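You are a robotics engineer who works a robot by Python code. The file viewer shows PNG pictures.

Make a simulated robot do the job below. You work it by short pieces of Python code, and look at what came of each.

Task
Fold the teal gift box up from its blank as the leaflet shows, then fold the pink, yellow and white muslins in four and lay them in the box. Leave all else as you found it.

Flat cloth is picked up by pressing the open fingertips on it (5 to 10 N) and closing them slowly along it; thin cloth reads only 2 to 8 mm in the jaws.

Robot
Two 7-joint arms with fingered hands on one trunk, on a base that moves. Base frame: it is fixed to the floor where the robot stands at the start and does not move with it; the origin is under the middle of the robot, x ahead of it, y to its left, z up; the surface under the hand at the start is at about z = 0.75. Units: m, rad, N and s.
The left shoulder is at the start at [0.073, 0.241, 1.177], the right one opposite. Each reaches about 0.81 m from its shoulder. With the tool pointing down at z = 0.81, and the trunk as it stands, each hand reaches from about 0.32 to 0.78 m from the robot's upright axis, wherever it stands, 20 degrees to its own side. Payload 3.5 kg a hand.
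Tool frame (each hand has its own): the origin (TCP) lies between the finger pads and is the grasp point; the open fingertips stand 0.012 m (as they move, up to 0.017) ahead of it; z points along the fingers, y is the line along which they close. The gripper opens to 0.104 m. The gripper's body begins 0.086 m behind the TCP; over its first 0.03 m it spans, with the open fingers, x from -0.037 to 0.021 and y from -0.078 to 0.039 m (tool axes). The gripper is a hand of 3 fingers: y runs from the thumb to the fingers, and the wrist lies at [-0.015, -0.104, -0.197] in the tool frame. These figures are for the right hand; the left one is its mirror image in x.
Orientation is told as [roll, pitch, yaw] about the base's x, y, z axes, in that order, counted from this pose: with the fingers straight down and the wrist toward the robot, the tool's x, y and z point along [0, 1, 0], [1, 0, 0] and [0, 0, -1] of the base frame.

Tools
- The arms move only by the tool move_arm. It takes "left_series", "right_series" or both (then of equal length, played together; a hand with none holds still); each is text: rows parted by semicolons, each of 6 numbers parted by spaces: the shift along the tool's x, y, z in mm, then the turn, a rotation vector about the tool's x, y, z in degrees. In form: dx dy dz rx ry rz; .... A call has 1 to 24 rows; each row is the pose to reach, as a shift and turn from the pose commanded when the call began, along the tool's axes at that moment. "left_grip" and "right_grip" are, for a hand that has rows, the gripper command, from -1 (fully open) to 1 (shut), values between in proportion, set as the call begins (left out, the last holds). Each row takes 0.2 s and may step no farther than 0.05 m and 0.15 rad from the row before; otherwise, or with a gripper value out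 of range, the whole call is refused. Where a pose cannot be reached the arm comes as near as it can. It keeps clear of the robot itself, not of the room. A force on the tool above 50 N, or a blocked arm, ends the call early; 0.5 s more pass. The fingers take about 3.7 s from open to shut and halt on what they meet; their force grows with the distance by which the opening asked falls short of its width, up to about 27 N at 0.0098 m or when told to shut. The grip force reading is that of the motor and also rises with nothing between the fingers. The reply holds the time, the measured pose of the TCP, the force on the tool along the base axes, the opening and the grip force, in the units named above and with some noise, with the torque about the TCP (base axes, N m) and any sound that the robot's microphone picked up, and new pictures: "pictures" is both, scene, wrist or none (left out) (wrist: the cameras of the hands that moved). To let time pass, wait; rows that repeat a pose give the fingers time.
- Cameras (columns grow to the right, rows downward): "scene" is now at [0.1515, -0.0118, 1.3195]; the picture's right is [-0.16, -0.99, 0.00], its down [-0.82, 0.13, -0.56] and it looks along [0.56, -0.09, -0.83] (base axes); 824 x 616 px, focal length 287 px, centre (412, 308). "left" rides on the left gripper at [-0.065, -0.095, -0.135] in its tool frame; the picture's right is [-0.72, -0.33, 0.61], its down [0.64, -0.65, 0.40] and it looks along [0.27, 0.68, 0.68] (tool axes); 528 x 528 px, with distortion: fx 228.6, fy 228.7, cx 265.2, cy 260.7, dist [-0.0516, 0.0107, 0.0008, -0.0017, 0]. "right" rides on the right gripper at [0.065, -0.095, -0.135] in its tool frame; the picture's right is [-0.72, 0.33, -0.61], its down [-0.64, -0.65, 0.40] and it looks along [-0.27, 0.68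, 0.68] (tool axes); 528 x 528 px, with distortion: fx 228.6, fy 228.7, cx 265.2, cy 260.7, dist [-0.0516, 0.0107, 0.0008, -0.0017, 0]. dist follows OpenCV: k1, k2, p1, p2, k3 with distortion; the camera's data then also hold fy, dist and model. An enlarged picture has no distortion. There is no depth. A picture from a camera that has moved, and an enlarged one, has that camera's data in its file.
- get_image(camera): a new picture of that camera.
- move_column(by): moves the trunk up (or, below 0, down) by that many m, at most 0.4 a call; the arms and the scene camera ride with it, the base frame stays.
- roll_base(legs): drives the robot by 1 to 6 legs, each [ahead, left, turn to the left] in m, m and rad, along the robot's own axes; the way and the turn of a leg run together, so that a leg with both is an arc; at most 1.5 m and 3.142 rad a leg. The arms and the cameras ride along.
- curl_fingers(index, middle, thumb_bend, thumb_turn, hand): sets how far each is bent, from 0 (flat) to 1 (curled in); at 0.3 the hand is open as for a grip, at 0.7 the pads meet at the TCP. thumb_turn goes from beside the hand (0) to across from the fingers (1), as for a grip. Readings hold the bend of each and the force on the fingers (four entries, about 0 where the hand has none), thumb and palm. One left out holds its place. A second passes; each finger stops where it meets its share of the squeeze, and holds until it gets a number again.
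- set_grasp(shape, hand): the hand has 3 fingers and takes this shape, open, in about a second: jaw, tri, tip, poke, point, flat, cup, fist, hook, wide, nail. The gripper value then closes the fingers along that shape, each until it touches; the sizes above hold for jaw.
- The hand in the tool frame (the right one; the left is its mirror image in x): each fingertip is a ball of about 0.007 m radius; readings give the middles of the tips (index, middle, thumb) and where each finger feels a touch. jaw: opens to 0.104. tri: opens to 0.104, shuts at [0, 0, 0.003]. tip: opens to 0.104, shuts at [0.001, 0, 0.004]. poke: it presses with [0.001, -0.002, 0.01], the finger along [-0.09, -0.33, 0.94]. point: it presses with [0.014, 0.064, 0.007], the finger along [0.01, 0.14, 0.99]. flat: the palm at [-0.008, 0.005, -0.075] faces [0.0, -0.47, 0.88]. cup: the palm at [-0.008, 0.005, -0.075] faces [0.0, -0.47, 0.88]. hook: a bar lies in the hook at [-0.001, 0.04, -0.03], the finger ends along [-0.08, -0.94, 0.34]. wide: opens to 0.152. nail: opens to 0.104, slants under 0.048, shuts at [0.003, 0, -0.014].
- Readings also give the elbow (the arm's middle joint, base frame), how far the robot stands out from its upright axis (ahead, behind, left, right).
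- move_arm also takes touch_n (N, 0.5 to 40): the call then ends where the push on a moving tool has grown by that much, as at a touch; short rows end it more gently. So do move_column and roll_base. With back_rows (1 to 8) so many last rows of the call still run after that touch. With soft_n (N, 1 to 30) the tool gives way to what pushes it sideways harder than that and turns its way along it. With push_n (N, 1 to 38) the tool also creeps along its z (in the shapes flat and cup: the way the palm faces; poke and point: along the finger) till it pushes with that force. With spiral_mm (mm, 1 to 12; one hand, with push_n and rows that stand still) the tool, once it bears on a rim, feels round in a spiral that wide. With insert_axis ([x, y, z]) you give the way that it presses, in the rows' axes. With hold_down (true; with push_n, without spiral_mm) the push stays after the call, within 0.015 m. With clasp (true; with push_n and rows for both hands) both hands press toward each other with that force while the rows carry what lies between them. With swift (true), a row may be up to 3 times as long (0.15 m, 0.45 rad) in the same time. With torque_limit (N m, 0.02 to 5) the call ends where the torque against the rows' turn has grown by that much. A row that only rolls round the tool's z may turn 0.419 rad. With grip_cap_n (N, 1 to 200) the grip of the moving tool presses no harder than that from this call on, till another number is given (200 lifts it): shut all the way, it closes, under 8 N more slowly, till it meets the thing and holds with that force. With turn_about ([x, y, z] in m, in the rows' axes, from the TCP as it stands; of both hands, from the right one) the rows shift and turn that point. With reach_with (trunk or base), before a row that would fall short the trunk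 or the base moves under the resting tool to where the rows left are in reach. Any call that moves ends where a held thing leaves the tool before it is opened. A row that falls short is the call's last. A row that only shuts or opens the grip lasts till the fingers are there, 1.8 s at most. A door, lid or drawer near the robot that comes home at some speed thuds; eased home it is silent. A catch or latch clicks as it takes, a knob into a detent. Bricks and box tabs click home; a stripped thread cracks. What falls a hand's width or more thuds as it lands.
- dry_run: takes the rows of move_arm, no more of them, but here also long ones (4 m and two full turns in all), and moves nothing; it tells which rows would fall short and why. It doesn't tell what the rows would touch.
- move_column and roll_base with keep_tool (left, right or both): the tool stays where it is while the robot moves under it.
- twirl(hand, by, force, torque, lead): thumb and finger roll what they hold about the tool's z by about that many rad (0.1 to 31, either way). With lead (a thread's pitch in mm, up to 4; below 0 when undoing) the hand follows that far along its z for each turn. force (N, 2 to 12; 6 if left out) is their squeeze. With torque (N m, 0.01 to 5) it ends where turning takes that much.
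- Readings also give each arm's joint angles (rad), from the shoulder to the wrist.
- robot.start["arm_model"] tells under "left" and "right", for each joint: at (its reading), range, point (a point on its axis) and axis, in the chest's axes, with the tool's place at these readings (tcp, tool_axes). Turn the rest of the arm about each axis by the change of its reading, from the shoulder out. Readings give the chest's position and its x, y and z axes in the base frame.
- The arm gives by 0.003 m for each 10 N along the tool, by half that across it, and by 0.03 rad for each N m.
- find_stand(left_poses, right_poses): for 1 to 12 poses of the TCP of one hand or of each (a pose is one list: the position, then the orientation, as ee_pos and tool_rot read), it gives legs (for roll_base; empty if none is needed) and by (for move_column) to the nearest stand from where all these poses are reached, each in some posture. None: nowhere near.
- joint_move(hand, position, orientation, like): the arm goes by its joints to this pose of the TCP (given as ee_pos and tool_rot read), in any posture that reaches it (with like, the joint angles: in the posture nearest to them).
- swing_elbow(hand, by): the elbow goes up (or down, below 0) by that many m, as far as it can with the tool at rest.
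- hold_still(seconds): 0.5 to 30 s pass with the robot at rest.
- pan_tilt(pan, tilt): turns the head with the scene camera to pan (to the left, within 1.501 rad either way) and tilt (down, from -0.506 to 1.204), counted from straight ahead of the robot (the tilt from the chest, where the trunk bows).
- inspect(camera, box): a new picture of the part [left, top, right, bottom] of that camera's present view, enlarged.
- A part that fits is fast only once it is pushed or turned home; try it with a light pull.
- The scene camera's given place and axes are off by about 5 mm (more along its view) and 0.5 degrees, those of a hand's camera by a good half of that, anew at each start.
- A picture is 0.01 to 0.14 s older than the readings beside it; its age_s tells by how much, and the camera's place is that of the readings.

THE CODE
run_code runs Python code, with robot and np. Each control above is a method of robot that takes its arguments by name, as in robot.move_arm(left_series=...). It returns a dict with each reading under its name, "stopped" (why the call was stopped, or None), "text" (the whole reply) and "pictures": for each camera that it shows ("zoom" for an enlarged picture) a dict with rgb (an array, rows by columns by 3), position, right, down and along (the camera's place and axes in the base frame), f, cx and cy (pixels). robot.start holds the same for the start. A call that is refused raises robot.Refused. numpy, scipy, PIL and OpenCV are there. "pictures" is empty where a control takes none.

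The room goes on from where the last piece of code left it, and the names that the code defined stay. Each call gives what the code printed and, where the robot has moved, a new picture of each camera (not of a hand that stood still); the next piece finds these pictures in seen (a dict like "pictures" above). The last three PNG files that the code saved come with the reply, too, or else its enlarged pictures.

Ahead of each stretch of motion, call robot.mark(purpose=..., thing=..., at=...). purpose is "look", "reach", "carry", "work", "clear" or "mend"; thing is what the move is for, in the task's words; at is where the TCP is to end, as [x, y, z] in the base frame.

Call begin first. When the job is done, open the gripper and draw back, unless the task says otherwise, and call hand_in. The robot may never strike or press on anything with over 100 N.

Request:
begin()

```text
The code runs in /workdir/runs/start0.
time: 0.0
left_ee_pos: [0.5306, 0.0657, 1.0529]
left_tool_rot: [-0.002, 0.0, 0.002]
left_wrist_force: [0.0, 0.0, 0.0]
left_wrist_torque: [0.0, 0.0, 0.0]
left_finger_gap: 0.1038
left_finger_force: 0.0
left_shape: jaw
left_bend: [0.3, 0.3, 0.3, 0.97]
left_finger forces: [0.0, 0.1, 0.1, 0.0, 0.0, 0.1]
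left_fingertips: [[-0.0061, 0.0581, 0.0027], [0.0107, 0.0589, 0.0039], [0.0, -0.0585, 0.0021]]
left_joint angles: [1.695, 0.436, -1.3, 1.857, 0.979, -1.689, 1.302]
left_elbow: [0.359, 0.343, 1.178]
right_ee_pos: [0.4047, -0.2655, 0.9051]
right_tool_rot: [0.0, 0.0, 0.0]
right_wrist_force: [0.0, 0.0, 0.0]
right_wrist_torque: [0.0, 0.0, 0.0]
right_finger_gap: 0.1035
right_finger_force: 0.0
right_shape: jaw
right_bend: [0.3, 0.3, 0.3, 0.97]
right_finger forces: [0.0, 0.1, 0.0, 0.1, 0.0, 0.1]
right_fingertips: [[0.006, 0.0582, 0.0027], [-0.0112, 0.0593, 0.0039], [0.0, -0.0584, 0.0017]]
right_joint angles: [0.216, 0.468, -0.023, 2.485, 0.387, -1.827, 0.391]
right_elbow: [0.12, -0.376, 0.911]
trunk travel left (down, up): [-0.274, 0.48]
robot x, y, heading: [0.0002, 0.0018, 0.0]
stands out: [0.61, 0.24, 0.41, 0.44]
chest position: [0.0536, -0.0, 1.1804]
chest axes: [[0.9889, 0.0, -0.1488], [0.0, 1.0, 0.0], [0.1488, 0.0, 0.9889]]
head pan, tilt: [-0.162, 0.974]
at 0 s; pictures: scene, right, left
```

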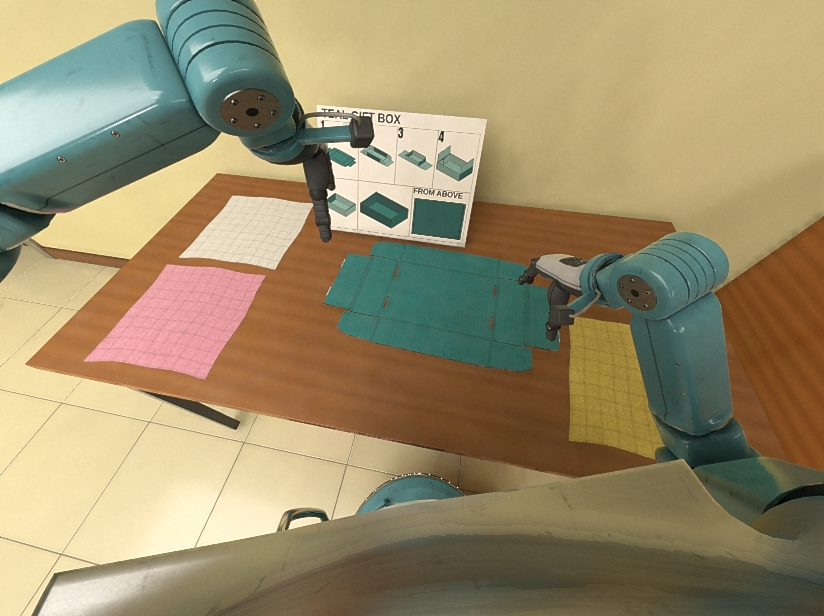

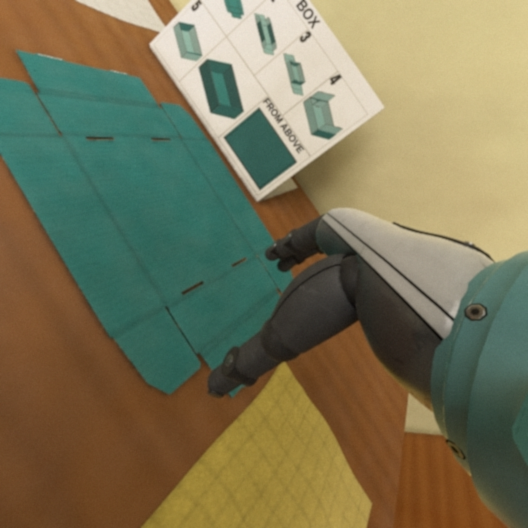

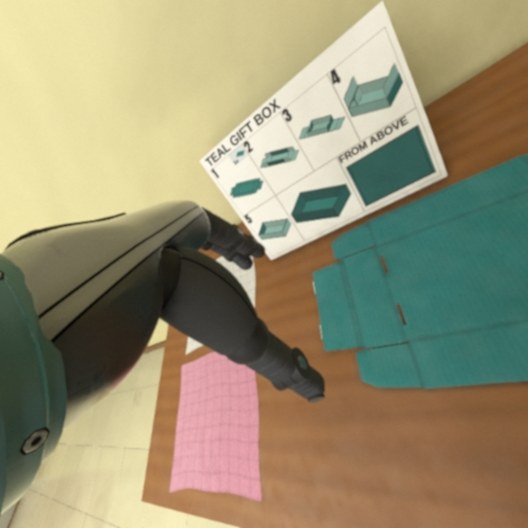

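```python
from PIL import Image
import os
print(os.getcwd())
print(robot.start.keys())
for k,v in robot.start['pictures'].items():
    print(k,{kk:vv for kk,vv in v.items() if kk!='rgb'})
print(robot.start['arm_model'])
r=robot.inspect(camera='scene',box=[310,95,500,255])
Image.fromarray(r['pictures']['zoom']['rgb']).save('leaf1.png')
r=robot.inspect(camera='left',box=[190,0,460,270])
Image.fromarray(r['pictures']['zoom']['rgb']).save('leaf2.png')
r=robot.inspect(camera='scene',box=[310,220,590,400])
Image.fromarray(r['pictures']['zoom']['rgb']).save('blank1.png')
print(r['text'])
```

```text
/workdir/runs/start0
dict_keys(['stopped', 'text', 'time', 'left_ee_pos', 'left_tool_rot', 'left_wrist_force', 'left_wrist_torque', 'left_finger_gap', 'left_finger_force', 'left_shape', 'left_bend', 'left_finger forces', 'left_fingertips', 'left_joint angles', 'left_elbow', 'right_ee_pos', 'right_tool_rot', 'right_wrist_force', 'right_wrist_torque', 'right_finger_gap', 'right_finger_force', 'right_shape', 'right_bend', 'right_finger forces', 'right_fingertips', 'right_joint angles', 'right_elbow', 'trunk travel left (down, up)', 'robot x, y, heading', 'stands out', 'chest position', 'chest axes', 'head pan, tilt', 'pictures', 'arm_model'])
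scene {'position': array([ 0.1515, -0.0118,  1.3195]), 'right': array([-0.161 , -0.9869,  0.    ]), 'down': array([-0.8159,  0.1331, -0.5627]), 'along': array([ 0.5554, -0.0906, -0.8267]), 'f': 286.9, 'cx': 412.0, 'cy': 308.0, 'age_s': 0.044}
right {'position': array([ 0.31  , -0.2014,  1.0392]), 'right': array([ 0.3274, -0.7198,  0.6122]), 'down': array([-0.6525, -0.6407, -0.4045]), 'along': array([ 0.6834, -0.2671, -0.6794]), 'f': 228.6, 'cx': 265.2, 'cy': 260.7, 'fy': 228.7, 'dist': array([-0.0516,  0.0107,  0.0008, -0.0017,  0.    ]), 'model': 'radial', 'age_s': 0.035}
left {'position': array([4.3600e-01, 4.0000e-04, 1.1878e+00]), 'right': array([-0.3247, -0.7197, -0.6137]), 'down': array([-0.6542,  0.6395, -0.4039]), 'along': array([ 0.6832,  0.2703, -0.6784]), 'f': 228.6, 'cx': 265.2, 'cy': 260.7, 'fy': 228.7, 'dist': array([-0.0516,  0.0107,  0.0008, -0.0017,  0.    ]), 'model': 'radial', 'age_s': 0.027}
{'left': {'at': [1.69506, 0.43581, -1.29957, 1.85686, 0.97983, -1.68878, 1.30271], 'range': [[-1.15192, 2.96706], [-0.40143, 2.56563], [-2.56563, 2.56563], [0.03491, 2.51327], [-2.86234, 2.86234], [-2.00713, 2.00713], [-3.00197, 3.00197]], 'point': [[0.02, 0.1735, 0.0], [0.02, 0.2405, 0.0], [0.1014, 0.2787, 0.0102], [0.3019, 0.3427, 0.043], [0.3388, 0.262, 0.0728], [0.358, 0.0809, 0.1243], [0.3973, 0.0809, 0.0858]], 'axis': [[0.0, -1.0, 0.0], [-0.1239, 0.0, 0.9923], [-0.8995, -0.4222, -0.1123], [0.2316, -0.2429, -0.942], [-0.1015, 0.957, -0.2717], [-0.6744, -0.2669, -0.6884], [-0.7144, 0.0, 0.6998]], 'slides': [False, False, False, False, False, False, False], 'tcp': [0.4907, 0.0657, -0.0551], 'tool_axes': [[-0.0015, 1.0, -0.0015], [0.9888, 0.0017, 0.1494], [0.1494, -0.0013, -0.9888]]}, 'right': {'at': [0.21694, 0.46792, -0.02199, 2.485, 0.38781, -1.82701, 0.39113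], 'range': [[-1.15192, 2.96706], [-0.40143, 2.56563], [-2.56563, 2.56563], [0.03491, 2.51327], [-2.86234, 2.86234], [-2.00713, 2.00713], [-3.00197, 3.00197]], 'point': [[0.02, -0.1735, 0.0], [0.02, -0.2405, 0.0], [0.0374, -0.2813, -0.0789], [0.1061, -0.376, -0.257], [0.1714, -0.3505, -0.1949], [0.2556, -0.2807, -0.0404], [0.2949, -0.2806, -0.079]], 'axis': [[0.0, -1.0, 0.0], [-0.9765, 0.0, -0.2153], [0.1922, -0.451, -0.8716], [-0.0756, -0.8923, 0.445], [0.4451, 0.3692, 0.8159], [0.2675, -0.9243, 0.2724], [0.7139, 0.0002, -0.7002]], 'slides': [False, False, False, False, False, False, False], 'tcp': [0.3882, -0.2655, -0.22], 'tool_axes': [[-0.0005, 1.0, -0.0002], [0.9889, 0.0005, 0.1488], [0.1488, -0.0001, -0.9889]]}}
2.94 times; it has an f, cx and cy of its own
at 0 s; pictures: leaf1.png, leaf2.png, blank1.png
```

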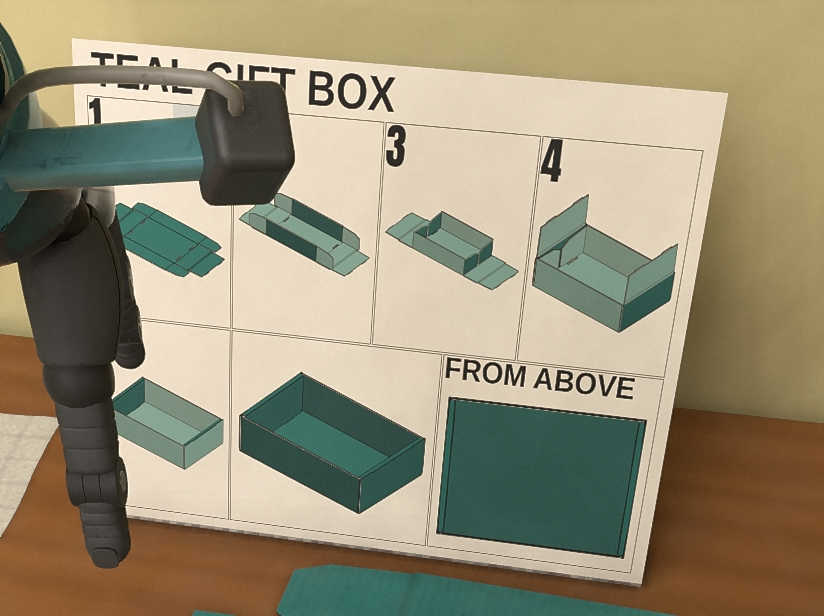

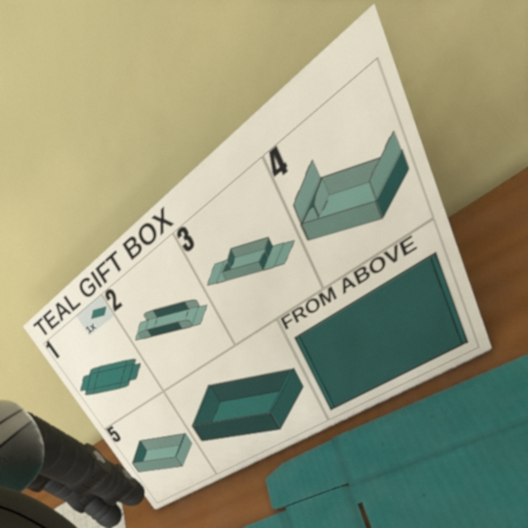

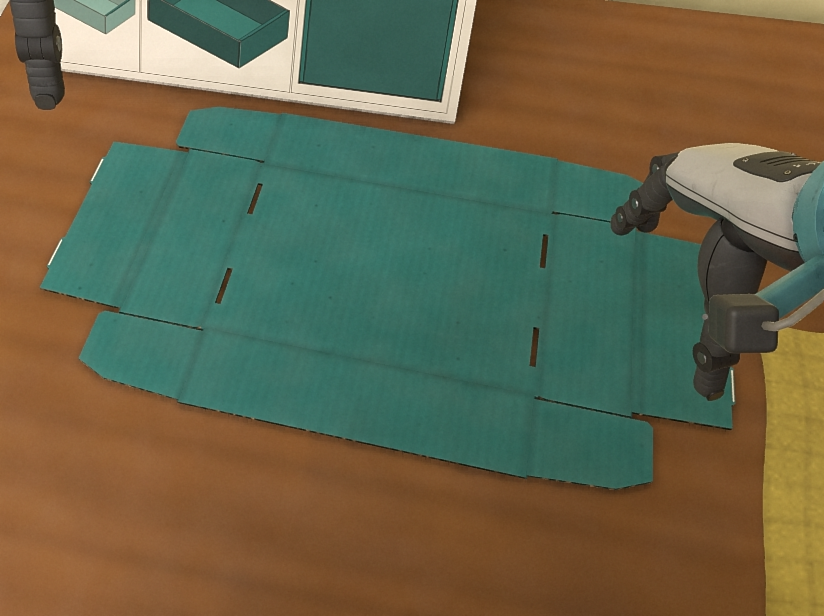

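```python
def zoom(cam,box,name):
    r=robot.inspect(camera=cam,box=box)
    z=r['pictures']['zoom']
    Image.fromarray(z['rgb']).save(name)
    return z
zoom('scene',[355,130,440,190],'a.png')
zoom('scene',[420,130,490,185],'b.png')
zoom('scene',[325,180,420,240],'c.png')
```

```text
at 0 s; pictures: a.png, b.png, c.png
```

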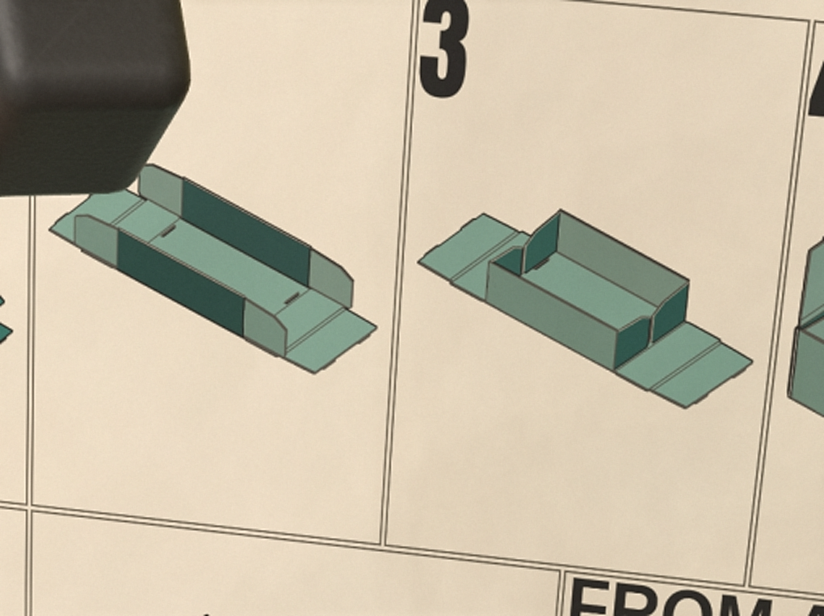

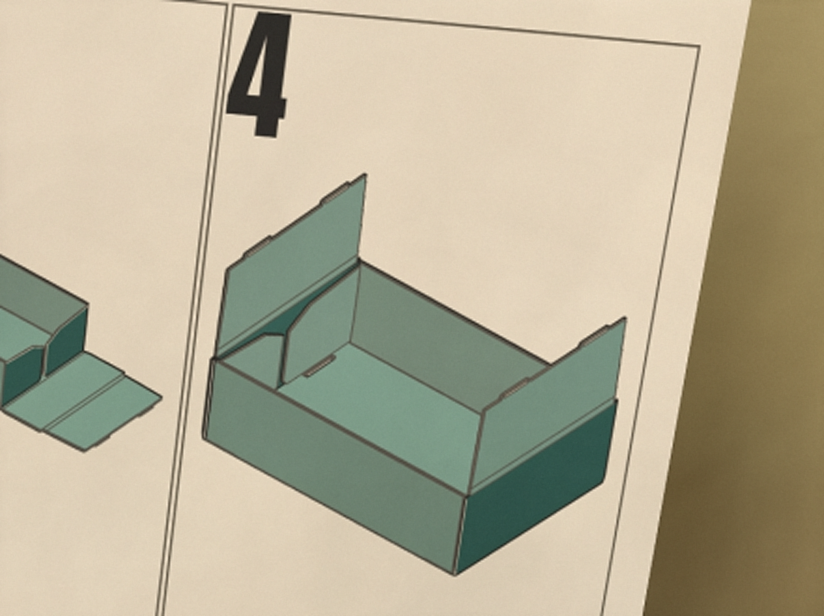

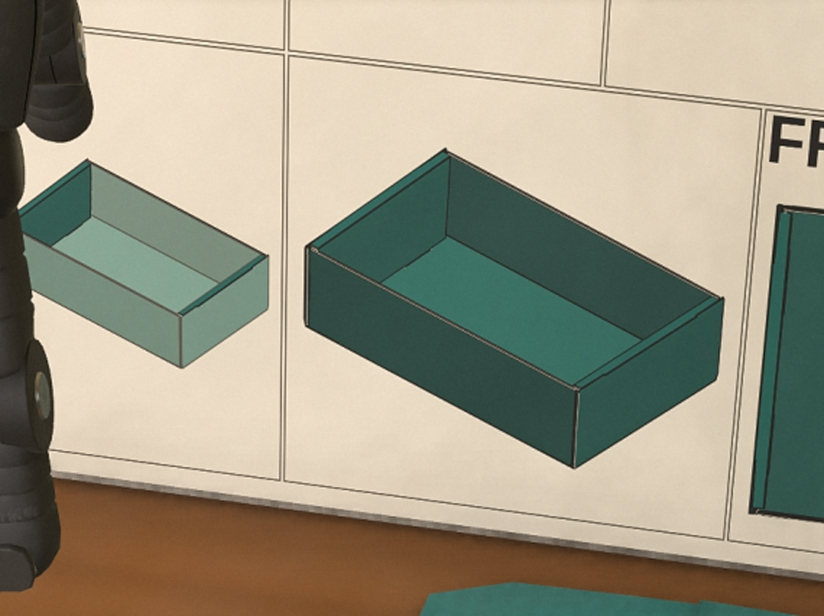

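```python
import cv2
from scipy.spatial.transform import Rotation as Rot
np.set_printoptions(precision=4,suppress=True,linewidth=150)
def proj(c,P):
    P=np.asarray(P,float); d=P-c['position']
    x=d@c['right'];y=d@c['down'];z=d@c['along']
    z=np.where(z>1e-4,z,np.nan)
    a=x/z;b=y/z
    if c.get('dist') is not None:
        k1,k2,p1,p2,k3=c['dist'];r2=a*a+b*b
        s=1+k1*r2+k2*r2**2+k3*r2**3
        a,b=a*s+2*p1*a*b+p2*(r2+2*a*a), b*s+p1*(r2+2*b*b)+2*p2*a*b
    return np.stack([c['f']*a+c['cx'],c.get('fy',c['f'])*b+c['cy']],-1)
def ray(c,u,v):
    a=(u-c['cx'])/c['f'];b=(v-c['cy'])/c.get('fy',c['f'])
    if c.get('dist') is not None:
        p=cv2.undistortPoints(np.array([[[a,b]]],float),np.eye(3),np.array(c['dist'],float));a,b=p[0,0]
    d=a*c['right']+b*c['down']+c['along'];return d/np.linalg.norm(d)
def onz(c,u,v,z=0.75):
    d=ray(c,u,v);t=(z-c['position'][2])/d[2];return c['position']+t*d
def tri(*obs):
    A=np.zeros((3,3));b=np.zeros(3)
    for c,u,v in obs:
        d=ray(c,u,v);M=np.eye(3)-np.outer(d,d);A+=M;b+=M@c['position']
    p=np.linalg.solve(A,b)
    return p,[float(np.linalg.norm(np.cross(p-c['position'],ray(c,u,v)))) for c,u,v in obs]
def ortho(c,x0,x1,y0,y1,z=0.75,res=0.001,grid=0.05,name=None):
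    # image: up = +x, left = +y
    xs=np.arange(x1,x0,-res);ys=np.arange(y1,y0,-res)
    X,Y=np.meshgrid(xs,ys,indexing='ij')
    uv=proj(c,np.stack([X,Y,np.full_like(X,z)],-1)).astype(np.float32)
    uv=np.nan_to_num(uv,nan=-10)
    im=cv2.remap(np.ascontiguousarray(c['rgb']),uv[...,0],uv[...,1],cv2.INTER_CUBIC)
    if grid:
        ov=im.copy()
        for gx in np.arange(np.ceil(x0/grid)*grid,x1,grid):
            r=int(round((x1-gx)/res));cv2.line(ov,(0,r),(im.shape[1],r),(255,255,255),1)
        for gy in np.arange(np.ceil(y0/grid)*grid,y1,grid):
            cc=int(round((y1-gy)/res));cv2.line(ov,(cc,0),(cc,im.shape[0]),(255,255,255),1)
        im=cv2.addWeighted(im,0.75,ov,0.25,0)
        for gx in np.arange(np.ceil(x0/grid)*grid,x1,grid):
            r=int(round((x1-gx)/res));cv2.putText(im,'%.2f'%gx,(2,r-2),0,0.38,(255,255,255),1)
        for gy in np.arange(np.ceil(y0/grid)*grid,y1,grid):
            cc=int(round((y1-gy)/res));cv2.putText(im,'%.2f'%gy,(cc+2,12),0,0.38,(255,255,255),1)
    if name: Image.fromarray(im).save(name)
    return im
S0=robot.start['pictures']
ortho(S0['scene'],0.15,1.0,-0.8,0.8,res=0.0013,name='a.png');
zb=zoom('scene',[310,220,590,400],'blank1.png')
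ortho(zb,0.35,0.78,-0.4,0.25,res=0.0006,name='b.png');
ortho(S0['right'],0.35,0.78,-0.4,0.25,res=0.0006,name='c.png');
ortho(S0['left'],0.35,0.78,-0.4,0.25,res=0.0006,name='d.png');
os.remove('blank1.png')
ortho(S0['scene'],0.15,1.0,-0.8,0.8,res=0.0013,name='a.png');
ortho(zb,0.35,0.78,-0.4,0.25,res=0.0006,name='b.png');
ortho(S0['right'],0.35,0.78,-0.4,0.25,res=0.0006,name='c.png');
```

```text
at 0 s; pictures: a.png, b.png, c.png
```

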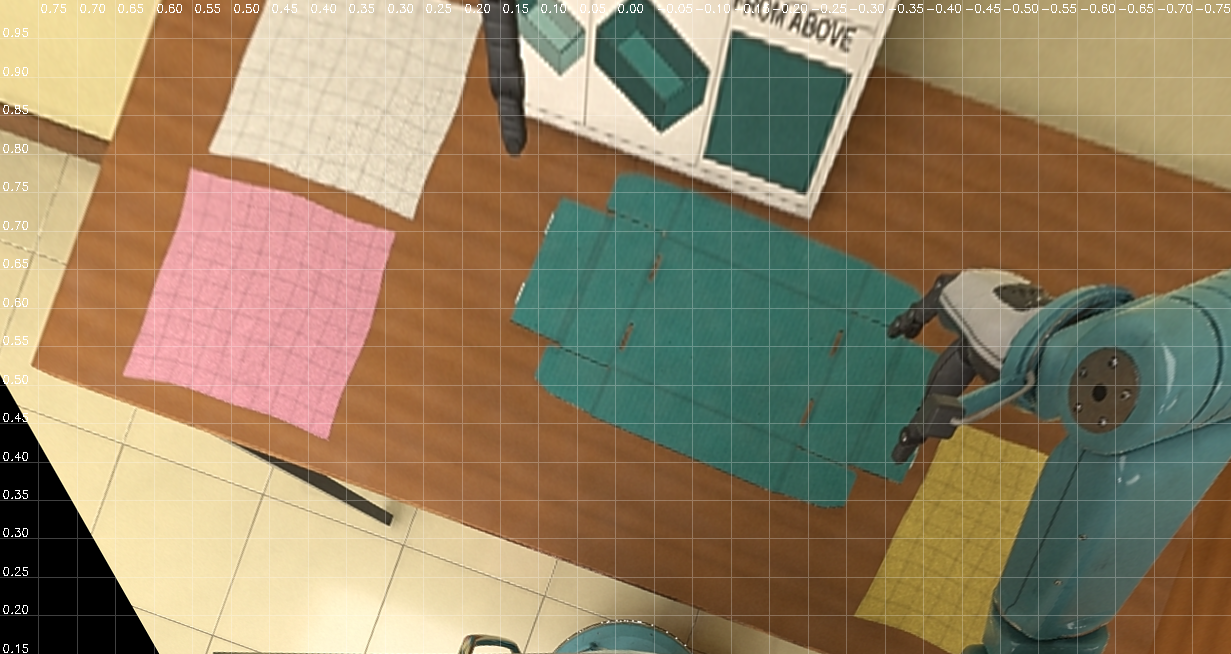

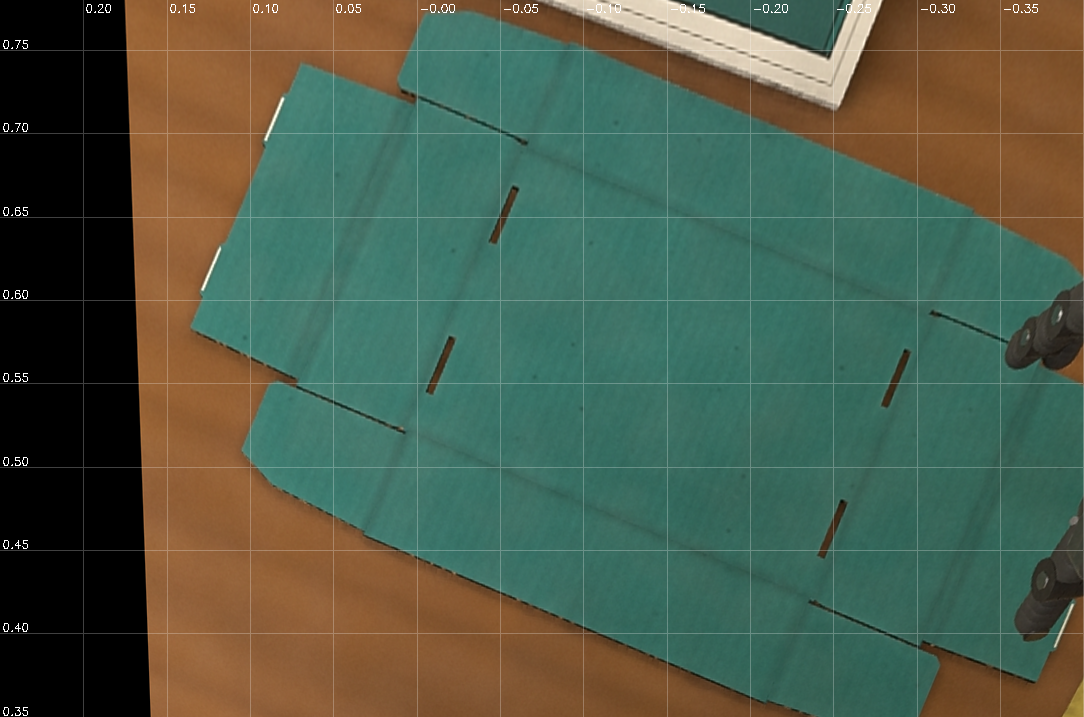

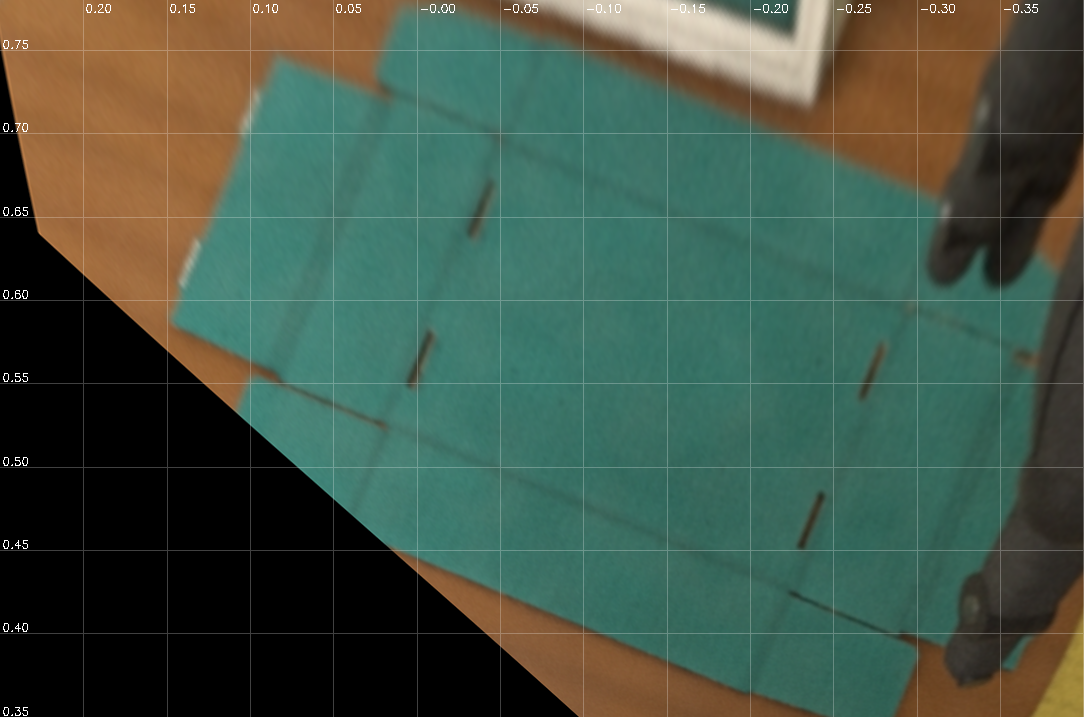

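```python
zoom('scene',[318,270,408,350],'a.png')
zoom('scene',[470,310,580,390],'b.png')
zoom('right',[170,220,340,420],'c.png')
```

```text
at 0 s; pictures: a.png, b.png, c.png
```

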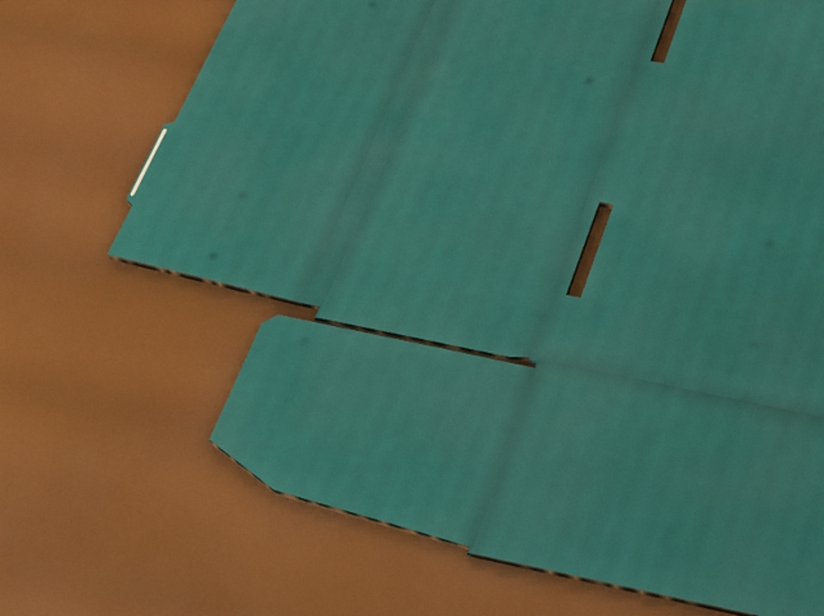

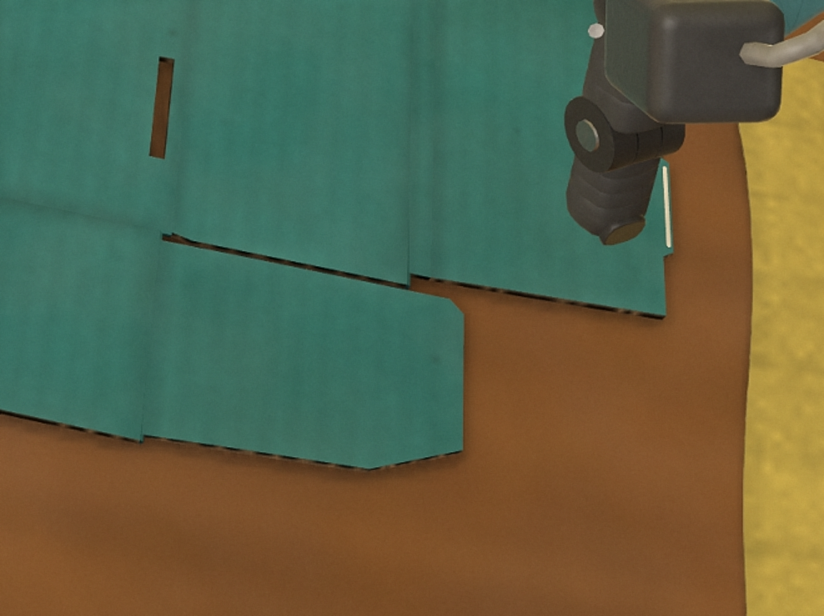

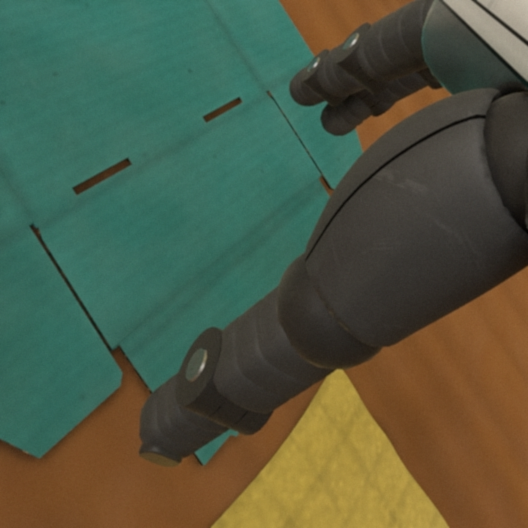

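```python
def orthoF(c,O,th,u0,u1,v0,v1,z=0.75,res=0.0005,grid=0.02,name=None,lab=True):
    # frame: u ahead (short axis), v left (long axis)
    eu=np.array([np.cos(th),np.sin(th),0]);ev=np.array([-np.sin(th),np.cos(th),0])
    us=u1-res*np.arange(int((u1-u0)/res));vs=v1-res*np.arange(int((v1-v0)/res))
    U,V=np.meshgrid(us,vs,indexing='ij')
    P=np.array([O[0],O[1],z])+U[...,None]*eu+V[...,None]*ev
    uv=np.nan_to_num(proj(c,P).astype(np.float32),nan=-10)
    im=cv2.remap(np.ascontiguousarray(c['rgb']),uv[...,0],uv[...,1],cv2.INTER_CUBIC)
    if grid:
        ov=im.copy()
        for g in np.arange(np.ceil(u0/grid)*grid,u1,grid):
            r=int(round((u1-g)/res));cv2.line(ov,(0,r),(im.shape[1],r),(255,255,255),1)
        for g in np.arange(np.ceil(v0/grid)*grid,v1,grid):
            cc=int(round((v1-g)/res));cv2.line(ov,(cc,0),(cc,im.shape[0]),(255,255,255),1)
        im=cv2.addWeighted(im,0.8,ov,0.2,0)
        for g in np.arange(np.ceil(u0/grid)*grid,u1,grid):
            r=int(round((u1-g)/res));cv2.putText(im,'%d'%round(g*1000),(2,r-2),0,0.35,(255,255,255),1)
        for g in np.arange(np.ceil(v0/grid)*grid,v1,grid):
            cc=int(round((v1-g)/res));cv2.putText(im,'%d'%round(g*1000),(cc+2,12),0,0.35,(255,255,255),1)
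    if name: Image.fromarray(im).save(name)
    return im
O=np.array([0.557,-0.151]);th=np.radians(-22.8)
zl=robot.inspect(camera='left',box=[270,130,528,420])['pictures']['zoom']
zr=robot.inspect(camera='right',box=[0,40,330,400])['pictures']['zoom']
orthoF(zb,O,th,-0.18,0.18,-0.3,0.3,name='a.png');
orthoF(zr,O,th,-0.18,0.18,-0.3,0.3,name='b.png');
orthoF(zl,O,th,-0.18,0.18,-0.3,0.3,name='c.png');
```

```text
at 0 s; pictures: a.png, b.png, c.png
```

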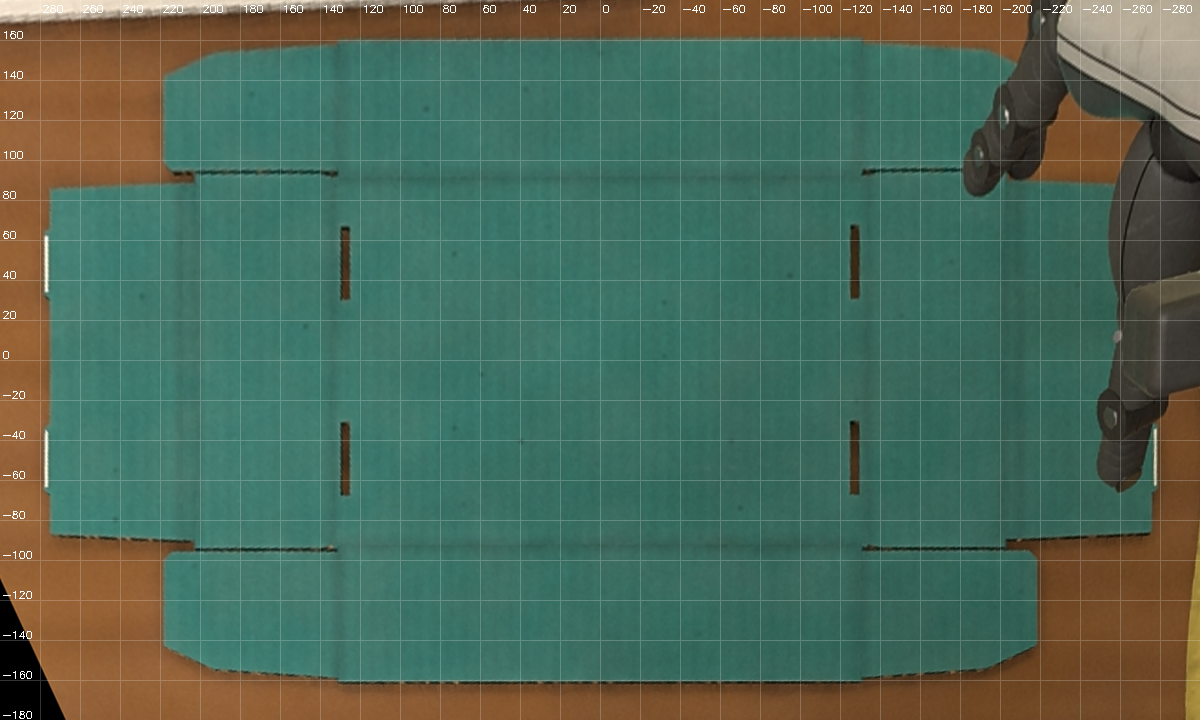

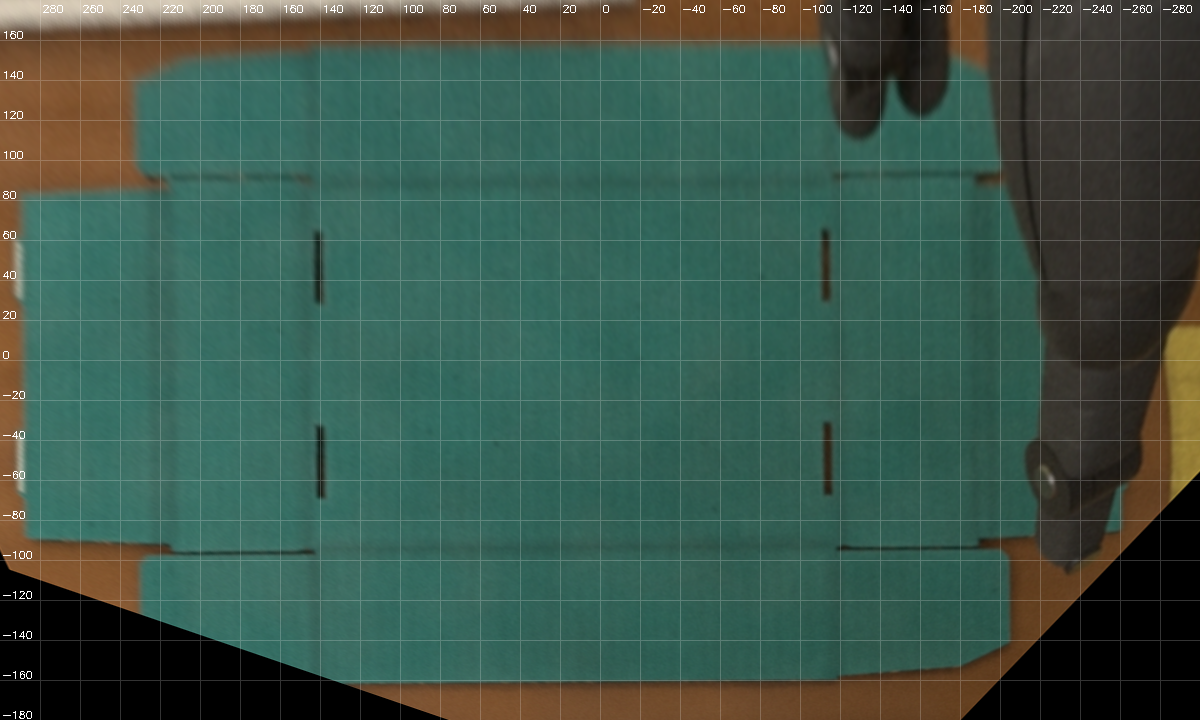

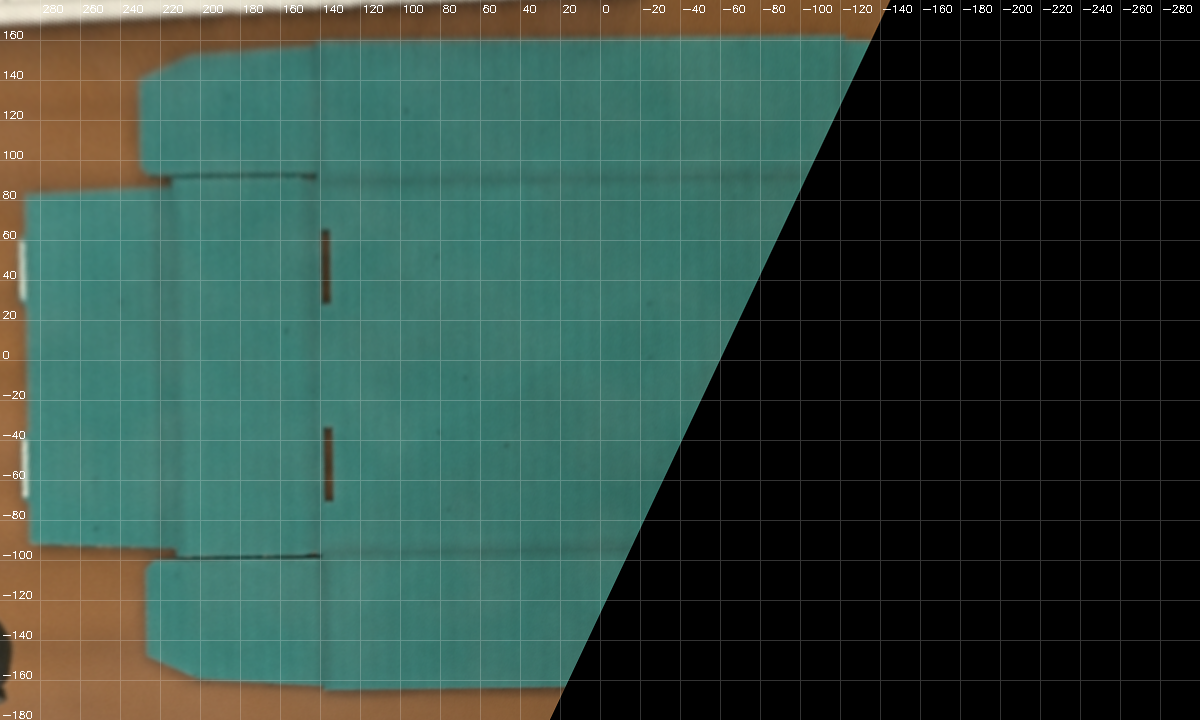

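```python
from scipy.spatial.transform import Slerp
from scipy.optimize import least_squares
R0=np.array([[0,1,0],[1,0,0],[0,0,-1]],float).T
def rpy2R(r): return Rot.from_euler('xyz',r).as_matrix()@R0
def R2rpy(R): return Rot.from_matrix(R@R0.T).as_euler('xyz')
ST=dict(robot.start)
def upd(r):
    global ST
    if 'left_ee_pos' in r: ST=r
    return r
def pose(h): return np.array(ST[h+'_ee_pos'],float),rpy2R(ST[h+'_tool_rot'])
AM=robot.start['arm_model']
def fk(h,q):
    m=AM[h];R=np.eye(3);t=np.zeros(3);pts=[]
    for i in range(7):
        p=np.array(m['point'][i]);a=np.array(m['axis'][i]);a=a/np.linalg.norm(a)
        pts.append(R@p+t)
        Ri=Rot.from_rotvec(a*(q[i]-m['at'][i])).as_matrix()
        t=R@(p-Ri@p)+t;R=R@Ri
    return R@np.array(m['tcp'])+t,R@np.array(m['tool_axes']).T,np.array(pts)
def chest(): return np.array(ST['chest position']),np.array(ST['chest axes']).T
for h in('left','right'):
    p,R,pts=fk(h,ST[h+'_joint angles']);cp,cR=chest()
    print(h,cp+cR@p,ST[h+'_ee_pos'],R2rpy(cR@R),cp+cR@pts[3])
    print(np.linalg.norm(pts[3]-pts[1]),np.linalg.norm(pts[5]-pts[3]),np.linalg.norm(pts[6]-pts[5]))
# blank frame
class Fr:
    def __init__(s,O,th,z=0.75): s.O=np.array([O[0],O[1],z]);s.th=th;s.R=Rot.from_euler('z',th).as_matrix()
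    def p(s,u,v,w=0): return s.O+s.R@np.array([u,v,w])
    def inv(s,P): return (np.asarray(P)-s.O)@s.R
    def rot(s,yaw=0,tilt=0,side=0):
        # yaw about up; tilt>0: wrist side goes down (fingers point ahead); side: about hand's ahead axis
        return s.R@Rot.from_euler('ZYX',[yaw,-tilt,side],degrees=True).as_matrix()@R0
B0=Fr(O,th);B=Fr(B0.p(-0.0015,0.0115)[:2],th)
print(B.O)
def pl(p,R): return [float(x) for x in list(p)+list(R2rpy(R))]
L=[pl(B.p(0,0.06,0.012),B.rot(-90)),pl(B.p(0,0.25,0.005),B.rot(-90)),pl(B.p(0,0.13,0.15),B.rot(-90)),pl(B.p(0.11,0.2,0.04),B.rot(-45)),pl(B.p(-0.11,0.2,0.04),B.rot(-45))]
Rr=[pl(B.p(-0.145,-0.09,0.0),B.rot(0)),pl(B.p(0.15,-0.09,0.0),B.rot(0)),pl(B.p(0,-0.06,0.012),B.rot(90)),pl(B.p(0.06,-0.25,0.005),B.rot(90)),pl(B.p(0,-0.13,0.15),B.rot(90))]
print(robot.find_stand(left_poses=L,right_poses=Rr))
```

```text
left [0.5308 0.0659 1.0528] [0.5306, 0.0657, 1.0529] [-0.0002 -0.0011  0.0015] [0.3585 0.3428 1.178 ]
0.30292152311955906 0.2798144673235296 0.05501581590779147
right [ 0.4045 -0.2654  0.9046] [0.4047, -0.2655, 0.9051] [-0.0008  0.0011  0.0009] [ 0.12   -0.376   0.9104]
0.30302221263624535 0.2799069399781476 0.055085932868564495
[ 0.5601 -0.1398  0.75  ]
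{'stopped': None, 'text': 'legs: [[0.0, 0.0, -0.262]]\nby: -0.2', 'legs': [[0.0, 0.0, -0.262]], 'by': -0.2, 'pictures': {}}
at 0 s; pictures: scene
```

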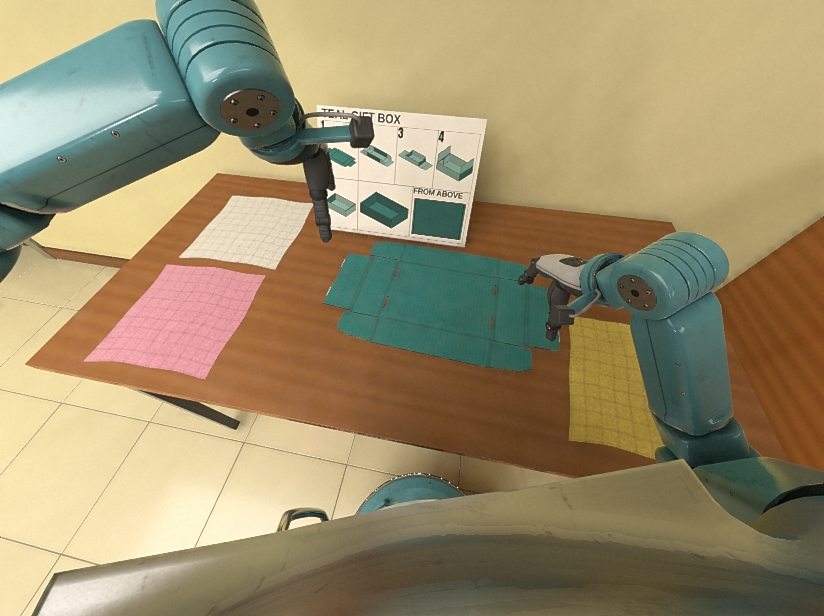

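```python
def show(r,hs=('left','right'),F=None):
    F=F or B
    print('t',r.get('time'),'stopped:',r.get('stopped'))
    for h in hs:
        p=np.array(r[h+'_ee_pos']);R=rpy2R(r[h+'_tool_rot'])
        e=Rot.from_matrix(F.R.T@R@R0.T).as_euler('ZYX',degrees=True)
        print(' ',h,'uvw',np.round(F.inv(p)*1000,1),'yaw/tilt/side',np.round([e[0],-e[1],e[2]],1),'F(uvw)',np.round(np.array(r[h+'_wrist_force'])@F.R,1),'gap',r[h+'_finger_gap'],'gf',r[h+'_finger_force'],'ff',r.get(h+'_finger forces'),'elb',r[h+'_elbow'])
    keys=('time','left_','right_','trunk travel','robot x','stands out','chest ','head pan')
    for l in r['text'].split('\n'):
        if not l.startswith(keys) or 'mean' in l or 'touch' in l: print('  >',l)
robot.mark(purpose='reach',thing='blank of the teal gift box',at=[float(x) for x in B.p(0,0.06,0.012)])
r=upd(robot.roll_base(legs=[[0.018,0.086,-0.398]]))
show(r);print(r['robot x, y, heading'])
r=upd(robot.move_column(by=-0.08,touch_n=8))
print(r['text'])
```

```text
t 1.9 stopped: None
  left uvw [-38.   59.4 302.8] yaw/tilt/side [-0.4 -0.  -0.1] F(uvw) [ 0.5  0.1 -0.8] gap 0.1038 gf 0.2 ff [0.1, 0.0, 0.0, 0.1, 0.1, 0.0] elb [0.5, 0.252, 1.178]
  right uvw [-167.1 -270.6  155.1] yaw/tilt/side [-0.5 -0.   0. ] F(uvw) [-0.2  0.4 -0.2] gap 0.1035 gf 0.1 ff [0.0, 0.0, 0.1, 0.0, 0.0, 0.0] elb [-0.004, -0.313, 0.911]
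[0.0358, 0.0782, -0.406]
time: 7.3
left_ee_pos: [0.5481, -0.0704, 0.9736]
left_tool_rot: [-0.002, -0.002, -0.407]
left_wrist_force: [0.0, 0.3, 0.0]
left_wrist_torque: [-0.04, 0.01, 0.0]
left_finger_gap: 0.1038
left_finger_force: 0.1
left_shape: jaw
left_bend: [0.3, 0.3, 0.3, 0.97]
left_finger forces: [0.0, 0.0, 0.0, 0.0, 0.0, 0.1]
left_fingertips: [[-0.0061, 0.0581, 0.0027], [0.0107, 0.0589, 0.0039], [0.0, -0.0585, 0.0021]]
left_joint angles: [1.466, 0.311, -0.934, 1.967, 0.721, -2.009, 1.143]
left_elbow: [0.511, 0.212, 1.016]
right_ee_pos: [0.3045, -0.3263, 0.8055]
right_tool_rot: [-0.002, 0.056, -0.407]
right_wrist_force: [0.2, 0.0, 0.4]
right_wrist_torque: [0.01, 0.05, 0.01]
right_finger_gap: 0.1035
right_finger_force: 0.1
right_shape: jaw
right_bend: [0.3, 0.3, 0.3, 0.97]
right_finger forces: [0.1, 0.1, 0.0, 0.0, 0.0, 0.0]
right_fingertips: [[0.006, 0.0582, 0.0027], [-0.0112, 0.0593, 0.0039], [0.0, -0.0584, 0.0017]]
right_joint angles: [0.213, 0.497, -0.024, 2.512, 0.4, -1.819, 0.421]
right_elbow: [-0.002, -0.322, 0.831]
trunk travel left (down, up): [-0.194, 0.56]
robot x, y, heading: [0.0359, 0.0784, -0.408]
stands out: [0.61, 0.24, 0.38, 0.45]
chest position: [0.1097, 0.0474, 1.101]
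chest axes: [[0.8941, -0.3863, -0.2267], [0.3966, 0.918, 0.0], [0.2081, -0.0899, 0.974]]
head pan, tilt: [-0.162, 0.974]
at 7 s; pictures: scene, right, left
```

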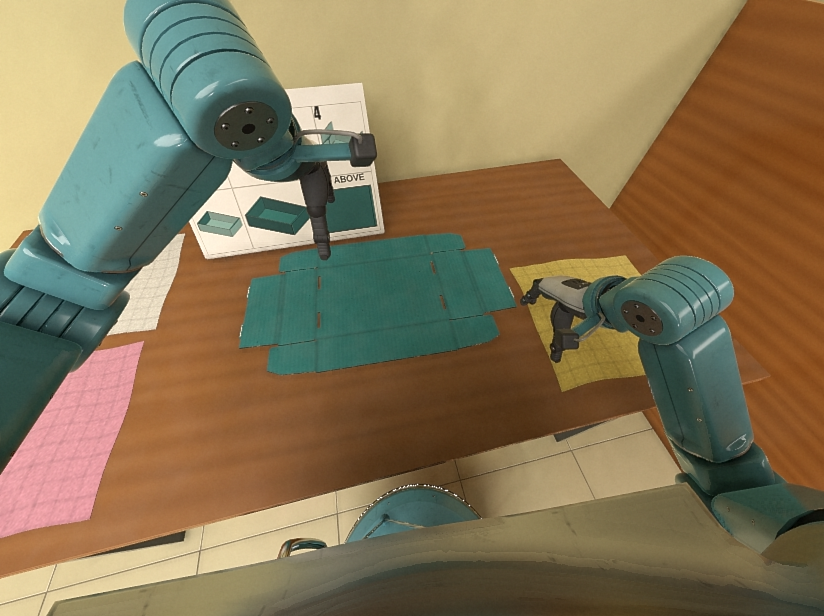

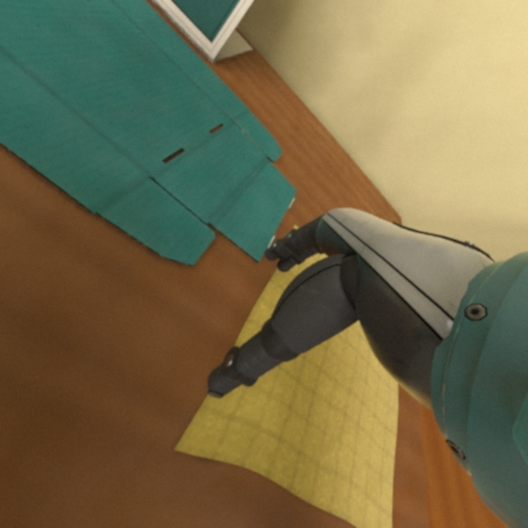

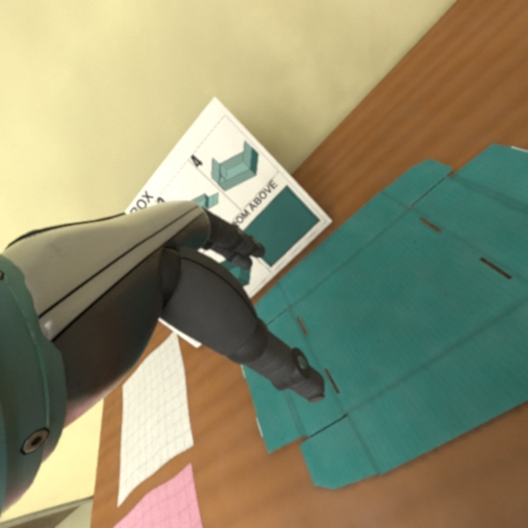

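```python
def zget(cam,box): return robot.inspect(camera=cam,box=box)['pictures']['zoom']
zs1=zget('scene',[230,200,530,400]);zl1=zget('left',[230,130,528,500]);zr1=zget('right',[0,0,310,290])
orthoF(zs1,B.O,B.th,-0.18,0.18,-0.3,0.3,z=0.752,name='a.png');
orthoF(zr1,B.O,B.th,-0.18,0.18,-0.3,0.3,z=0.752,name='b.png');
orthoF(zl1,B.O,B.th,-0.18,0.18,-0.3,0.3,z=0.752,name='c.png');
S1=dict(seen);ST1=dict(ST)
for k in S1: print(k,{kk:vv for kk,vv in S1[k].items() if kk!='rgb'})
```

```text
scene {'position': array([ 0.2023, -0.0054,  1.2378]), 'right': array([-0.5393, -0.8421,  0.    ]), 'down': array([-0.6961,  0.4458, -0.5628]), 'along': array([ 0.4739, -0.3035, -0.8266]), 'f': 286.9, 'cx': 412.0, 'cy': 308.0, 'age_s': 0.027}
right {'position': array([ 0.2504, -0.2328,  0.9447]), 'right': array([ 0.047 , -0.8033,  0.5937]), 'down': array([-0.8737, -0.3213, -0.3654]), 'along': array([ 0.4843, -0.5015, -0.7169]), 'f': 228.6, 'cx': 265.2, 'cy': 260.7, 'fy': 228.7, 'dist': array([-0.0516,  0.0107,  0.0008, -0.0017,  0.    ]), 'model': 'radial', 'age_s': 0.052}
left {'position': array([ 0.4356, -0.0928,  1.1084]), 'right': array([-0.584 , -0.5321, -0.6131]), 'down': array([-0.3468,  0.8464, -0.4042]), 'along': array([ 0.734 , -0.0235, -0.6787]), 'f': 228.6, 'cx': 265.2, 'cy': 260.7, 'fy': 228.7, 'dist': array([-0.0516,  0.0107,  0.0008, -0.0017,  0.    ]), 'model': 'radial', 'age_s': 0.043}
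at 7 s; pictures: a.png, b.png, c.png
```

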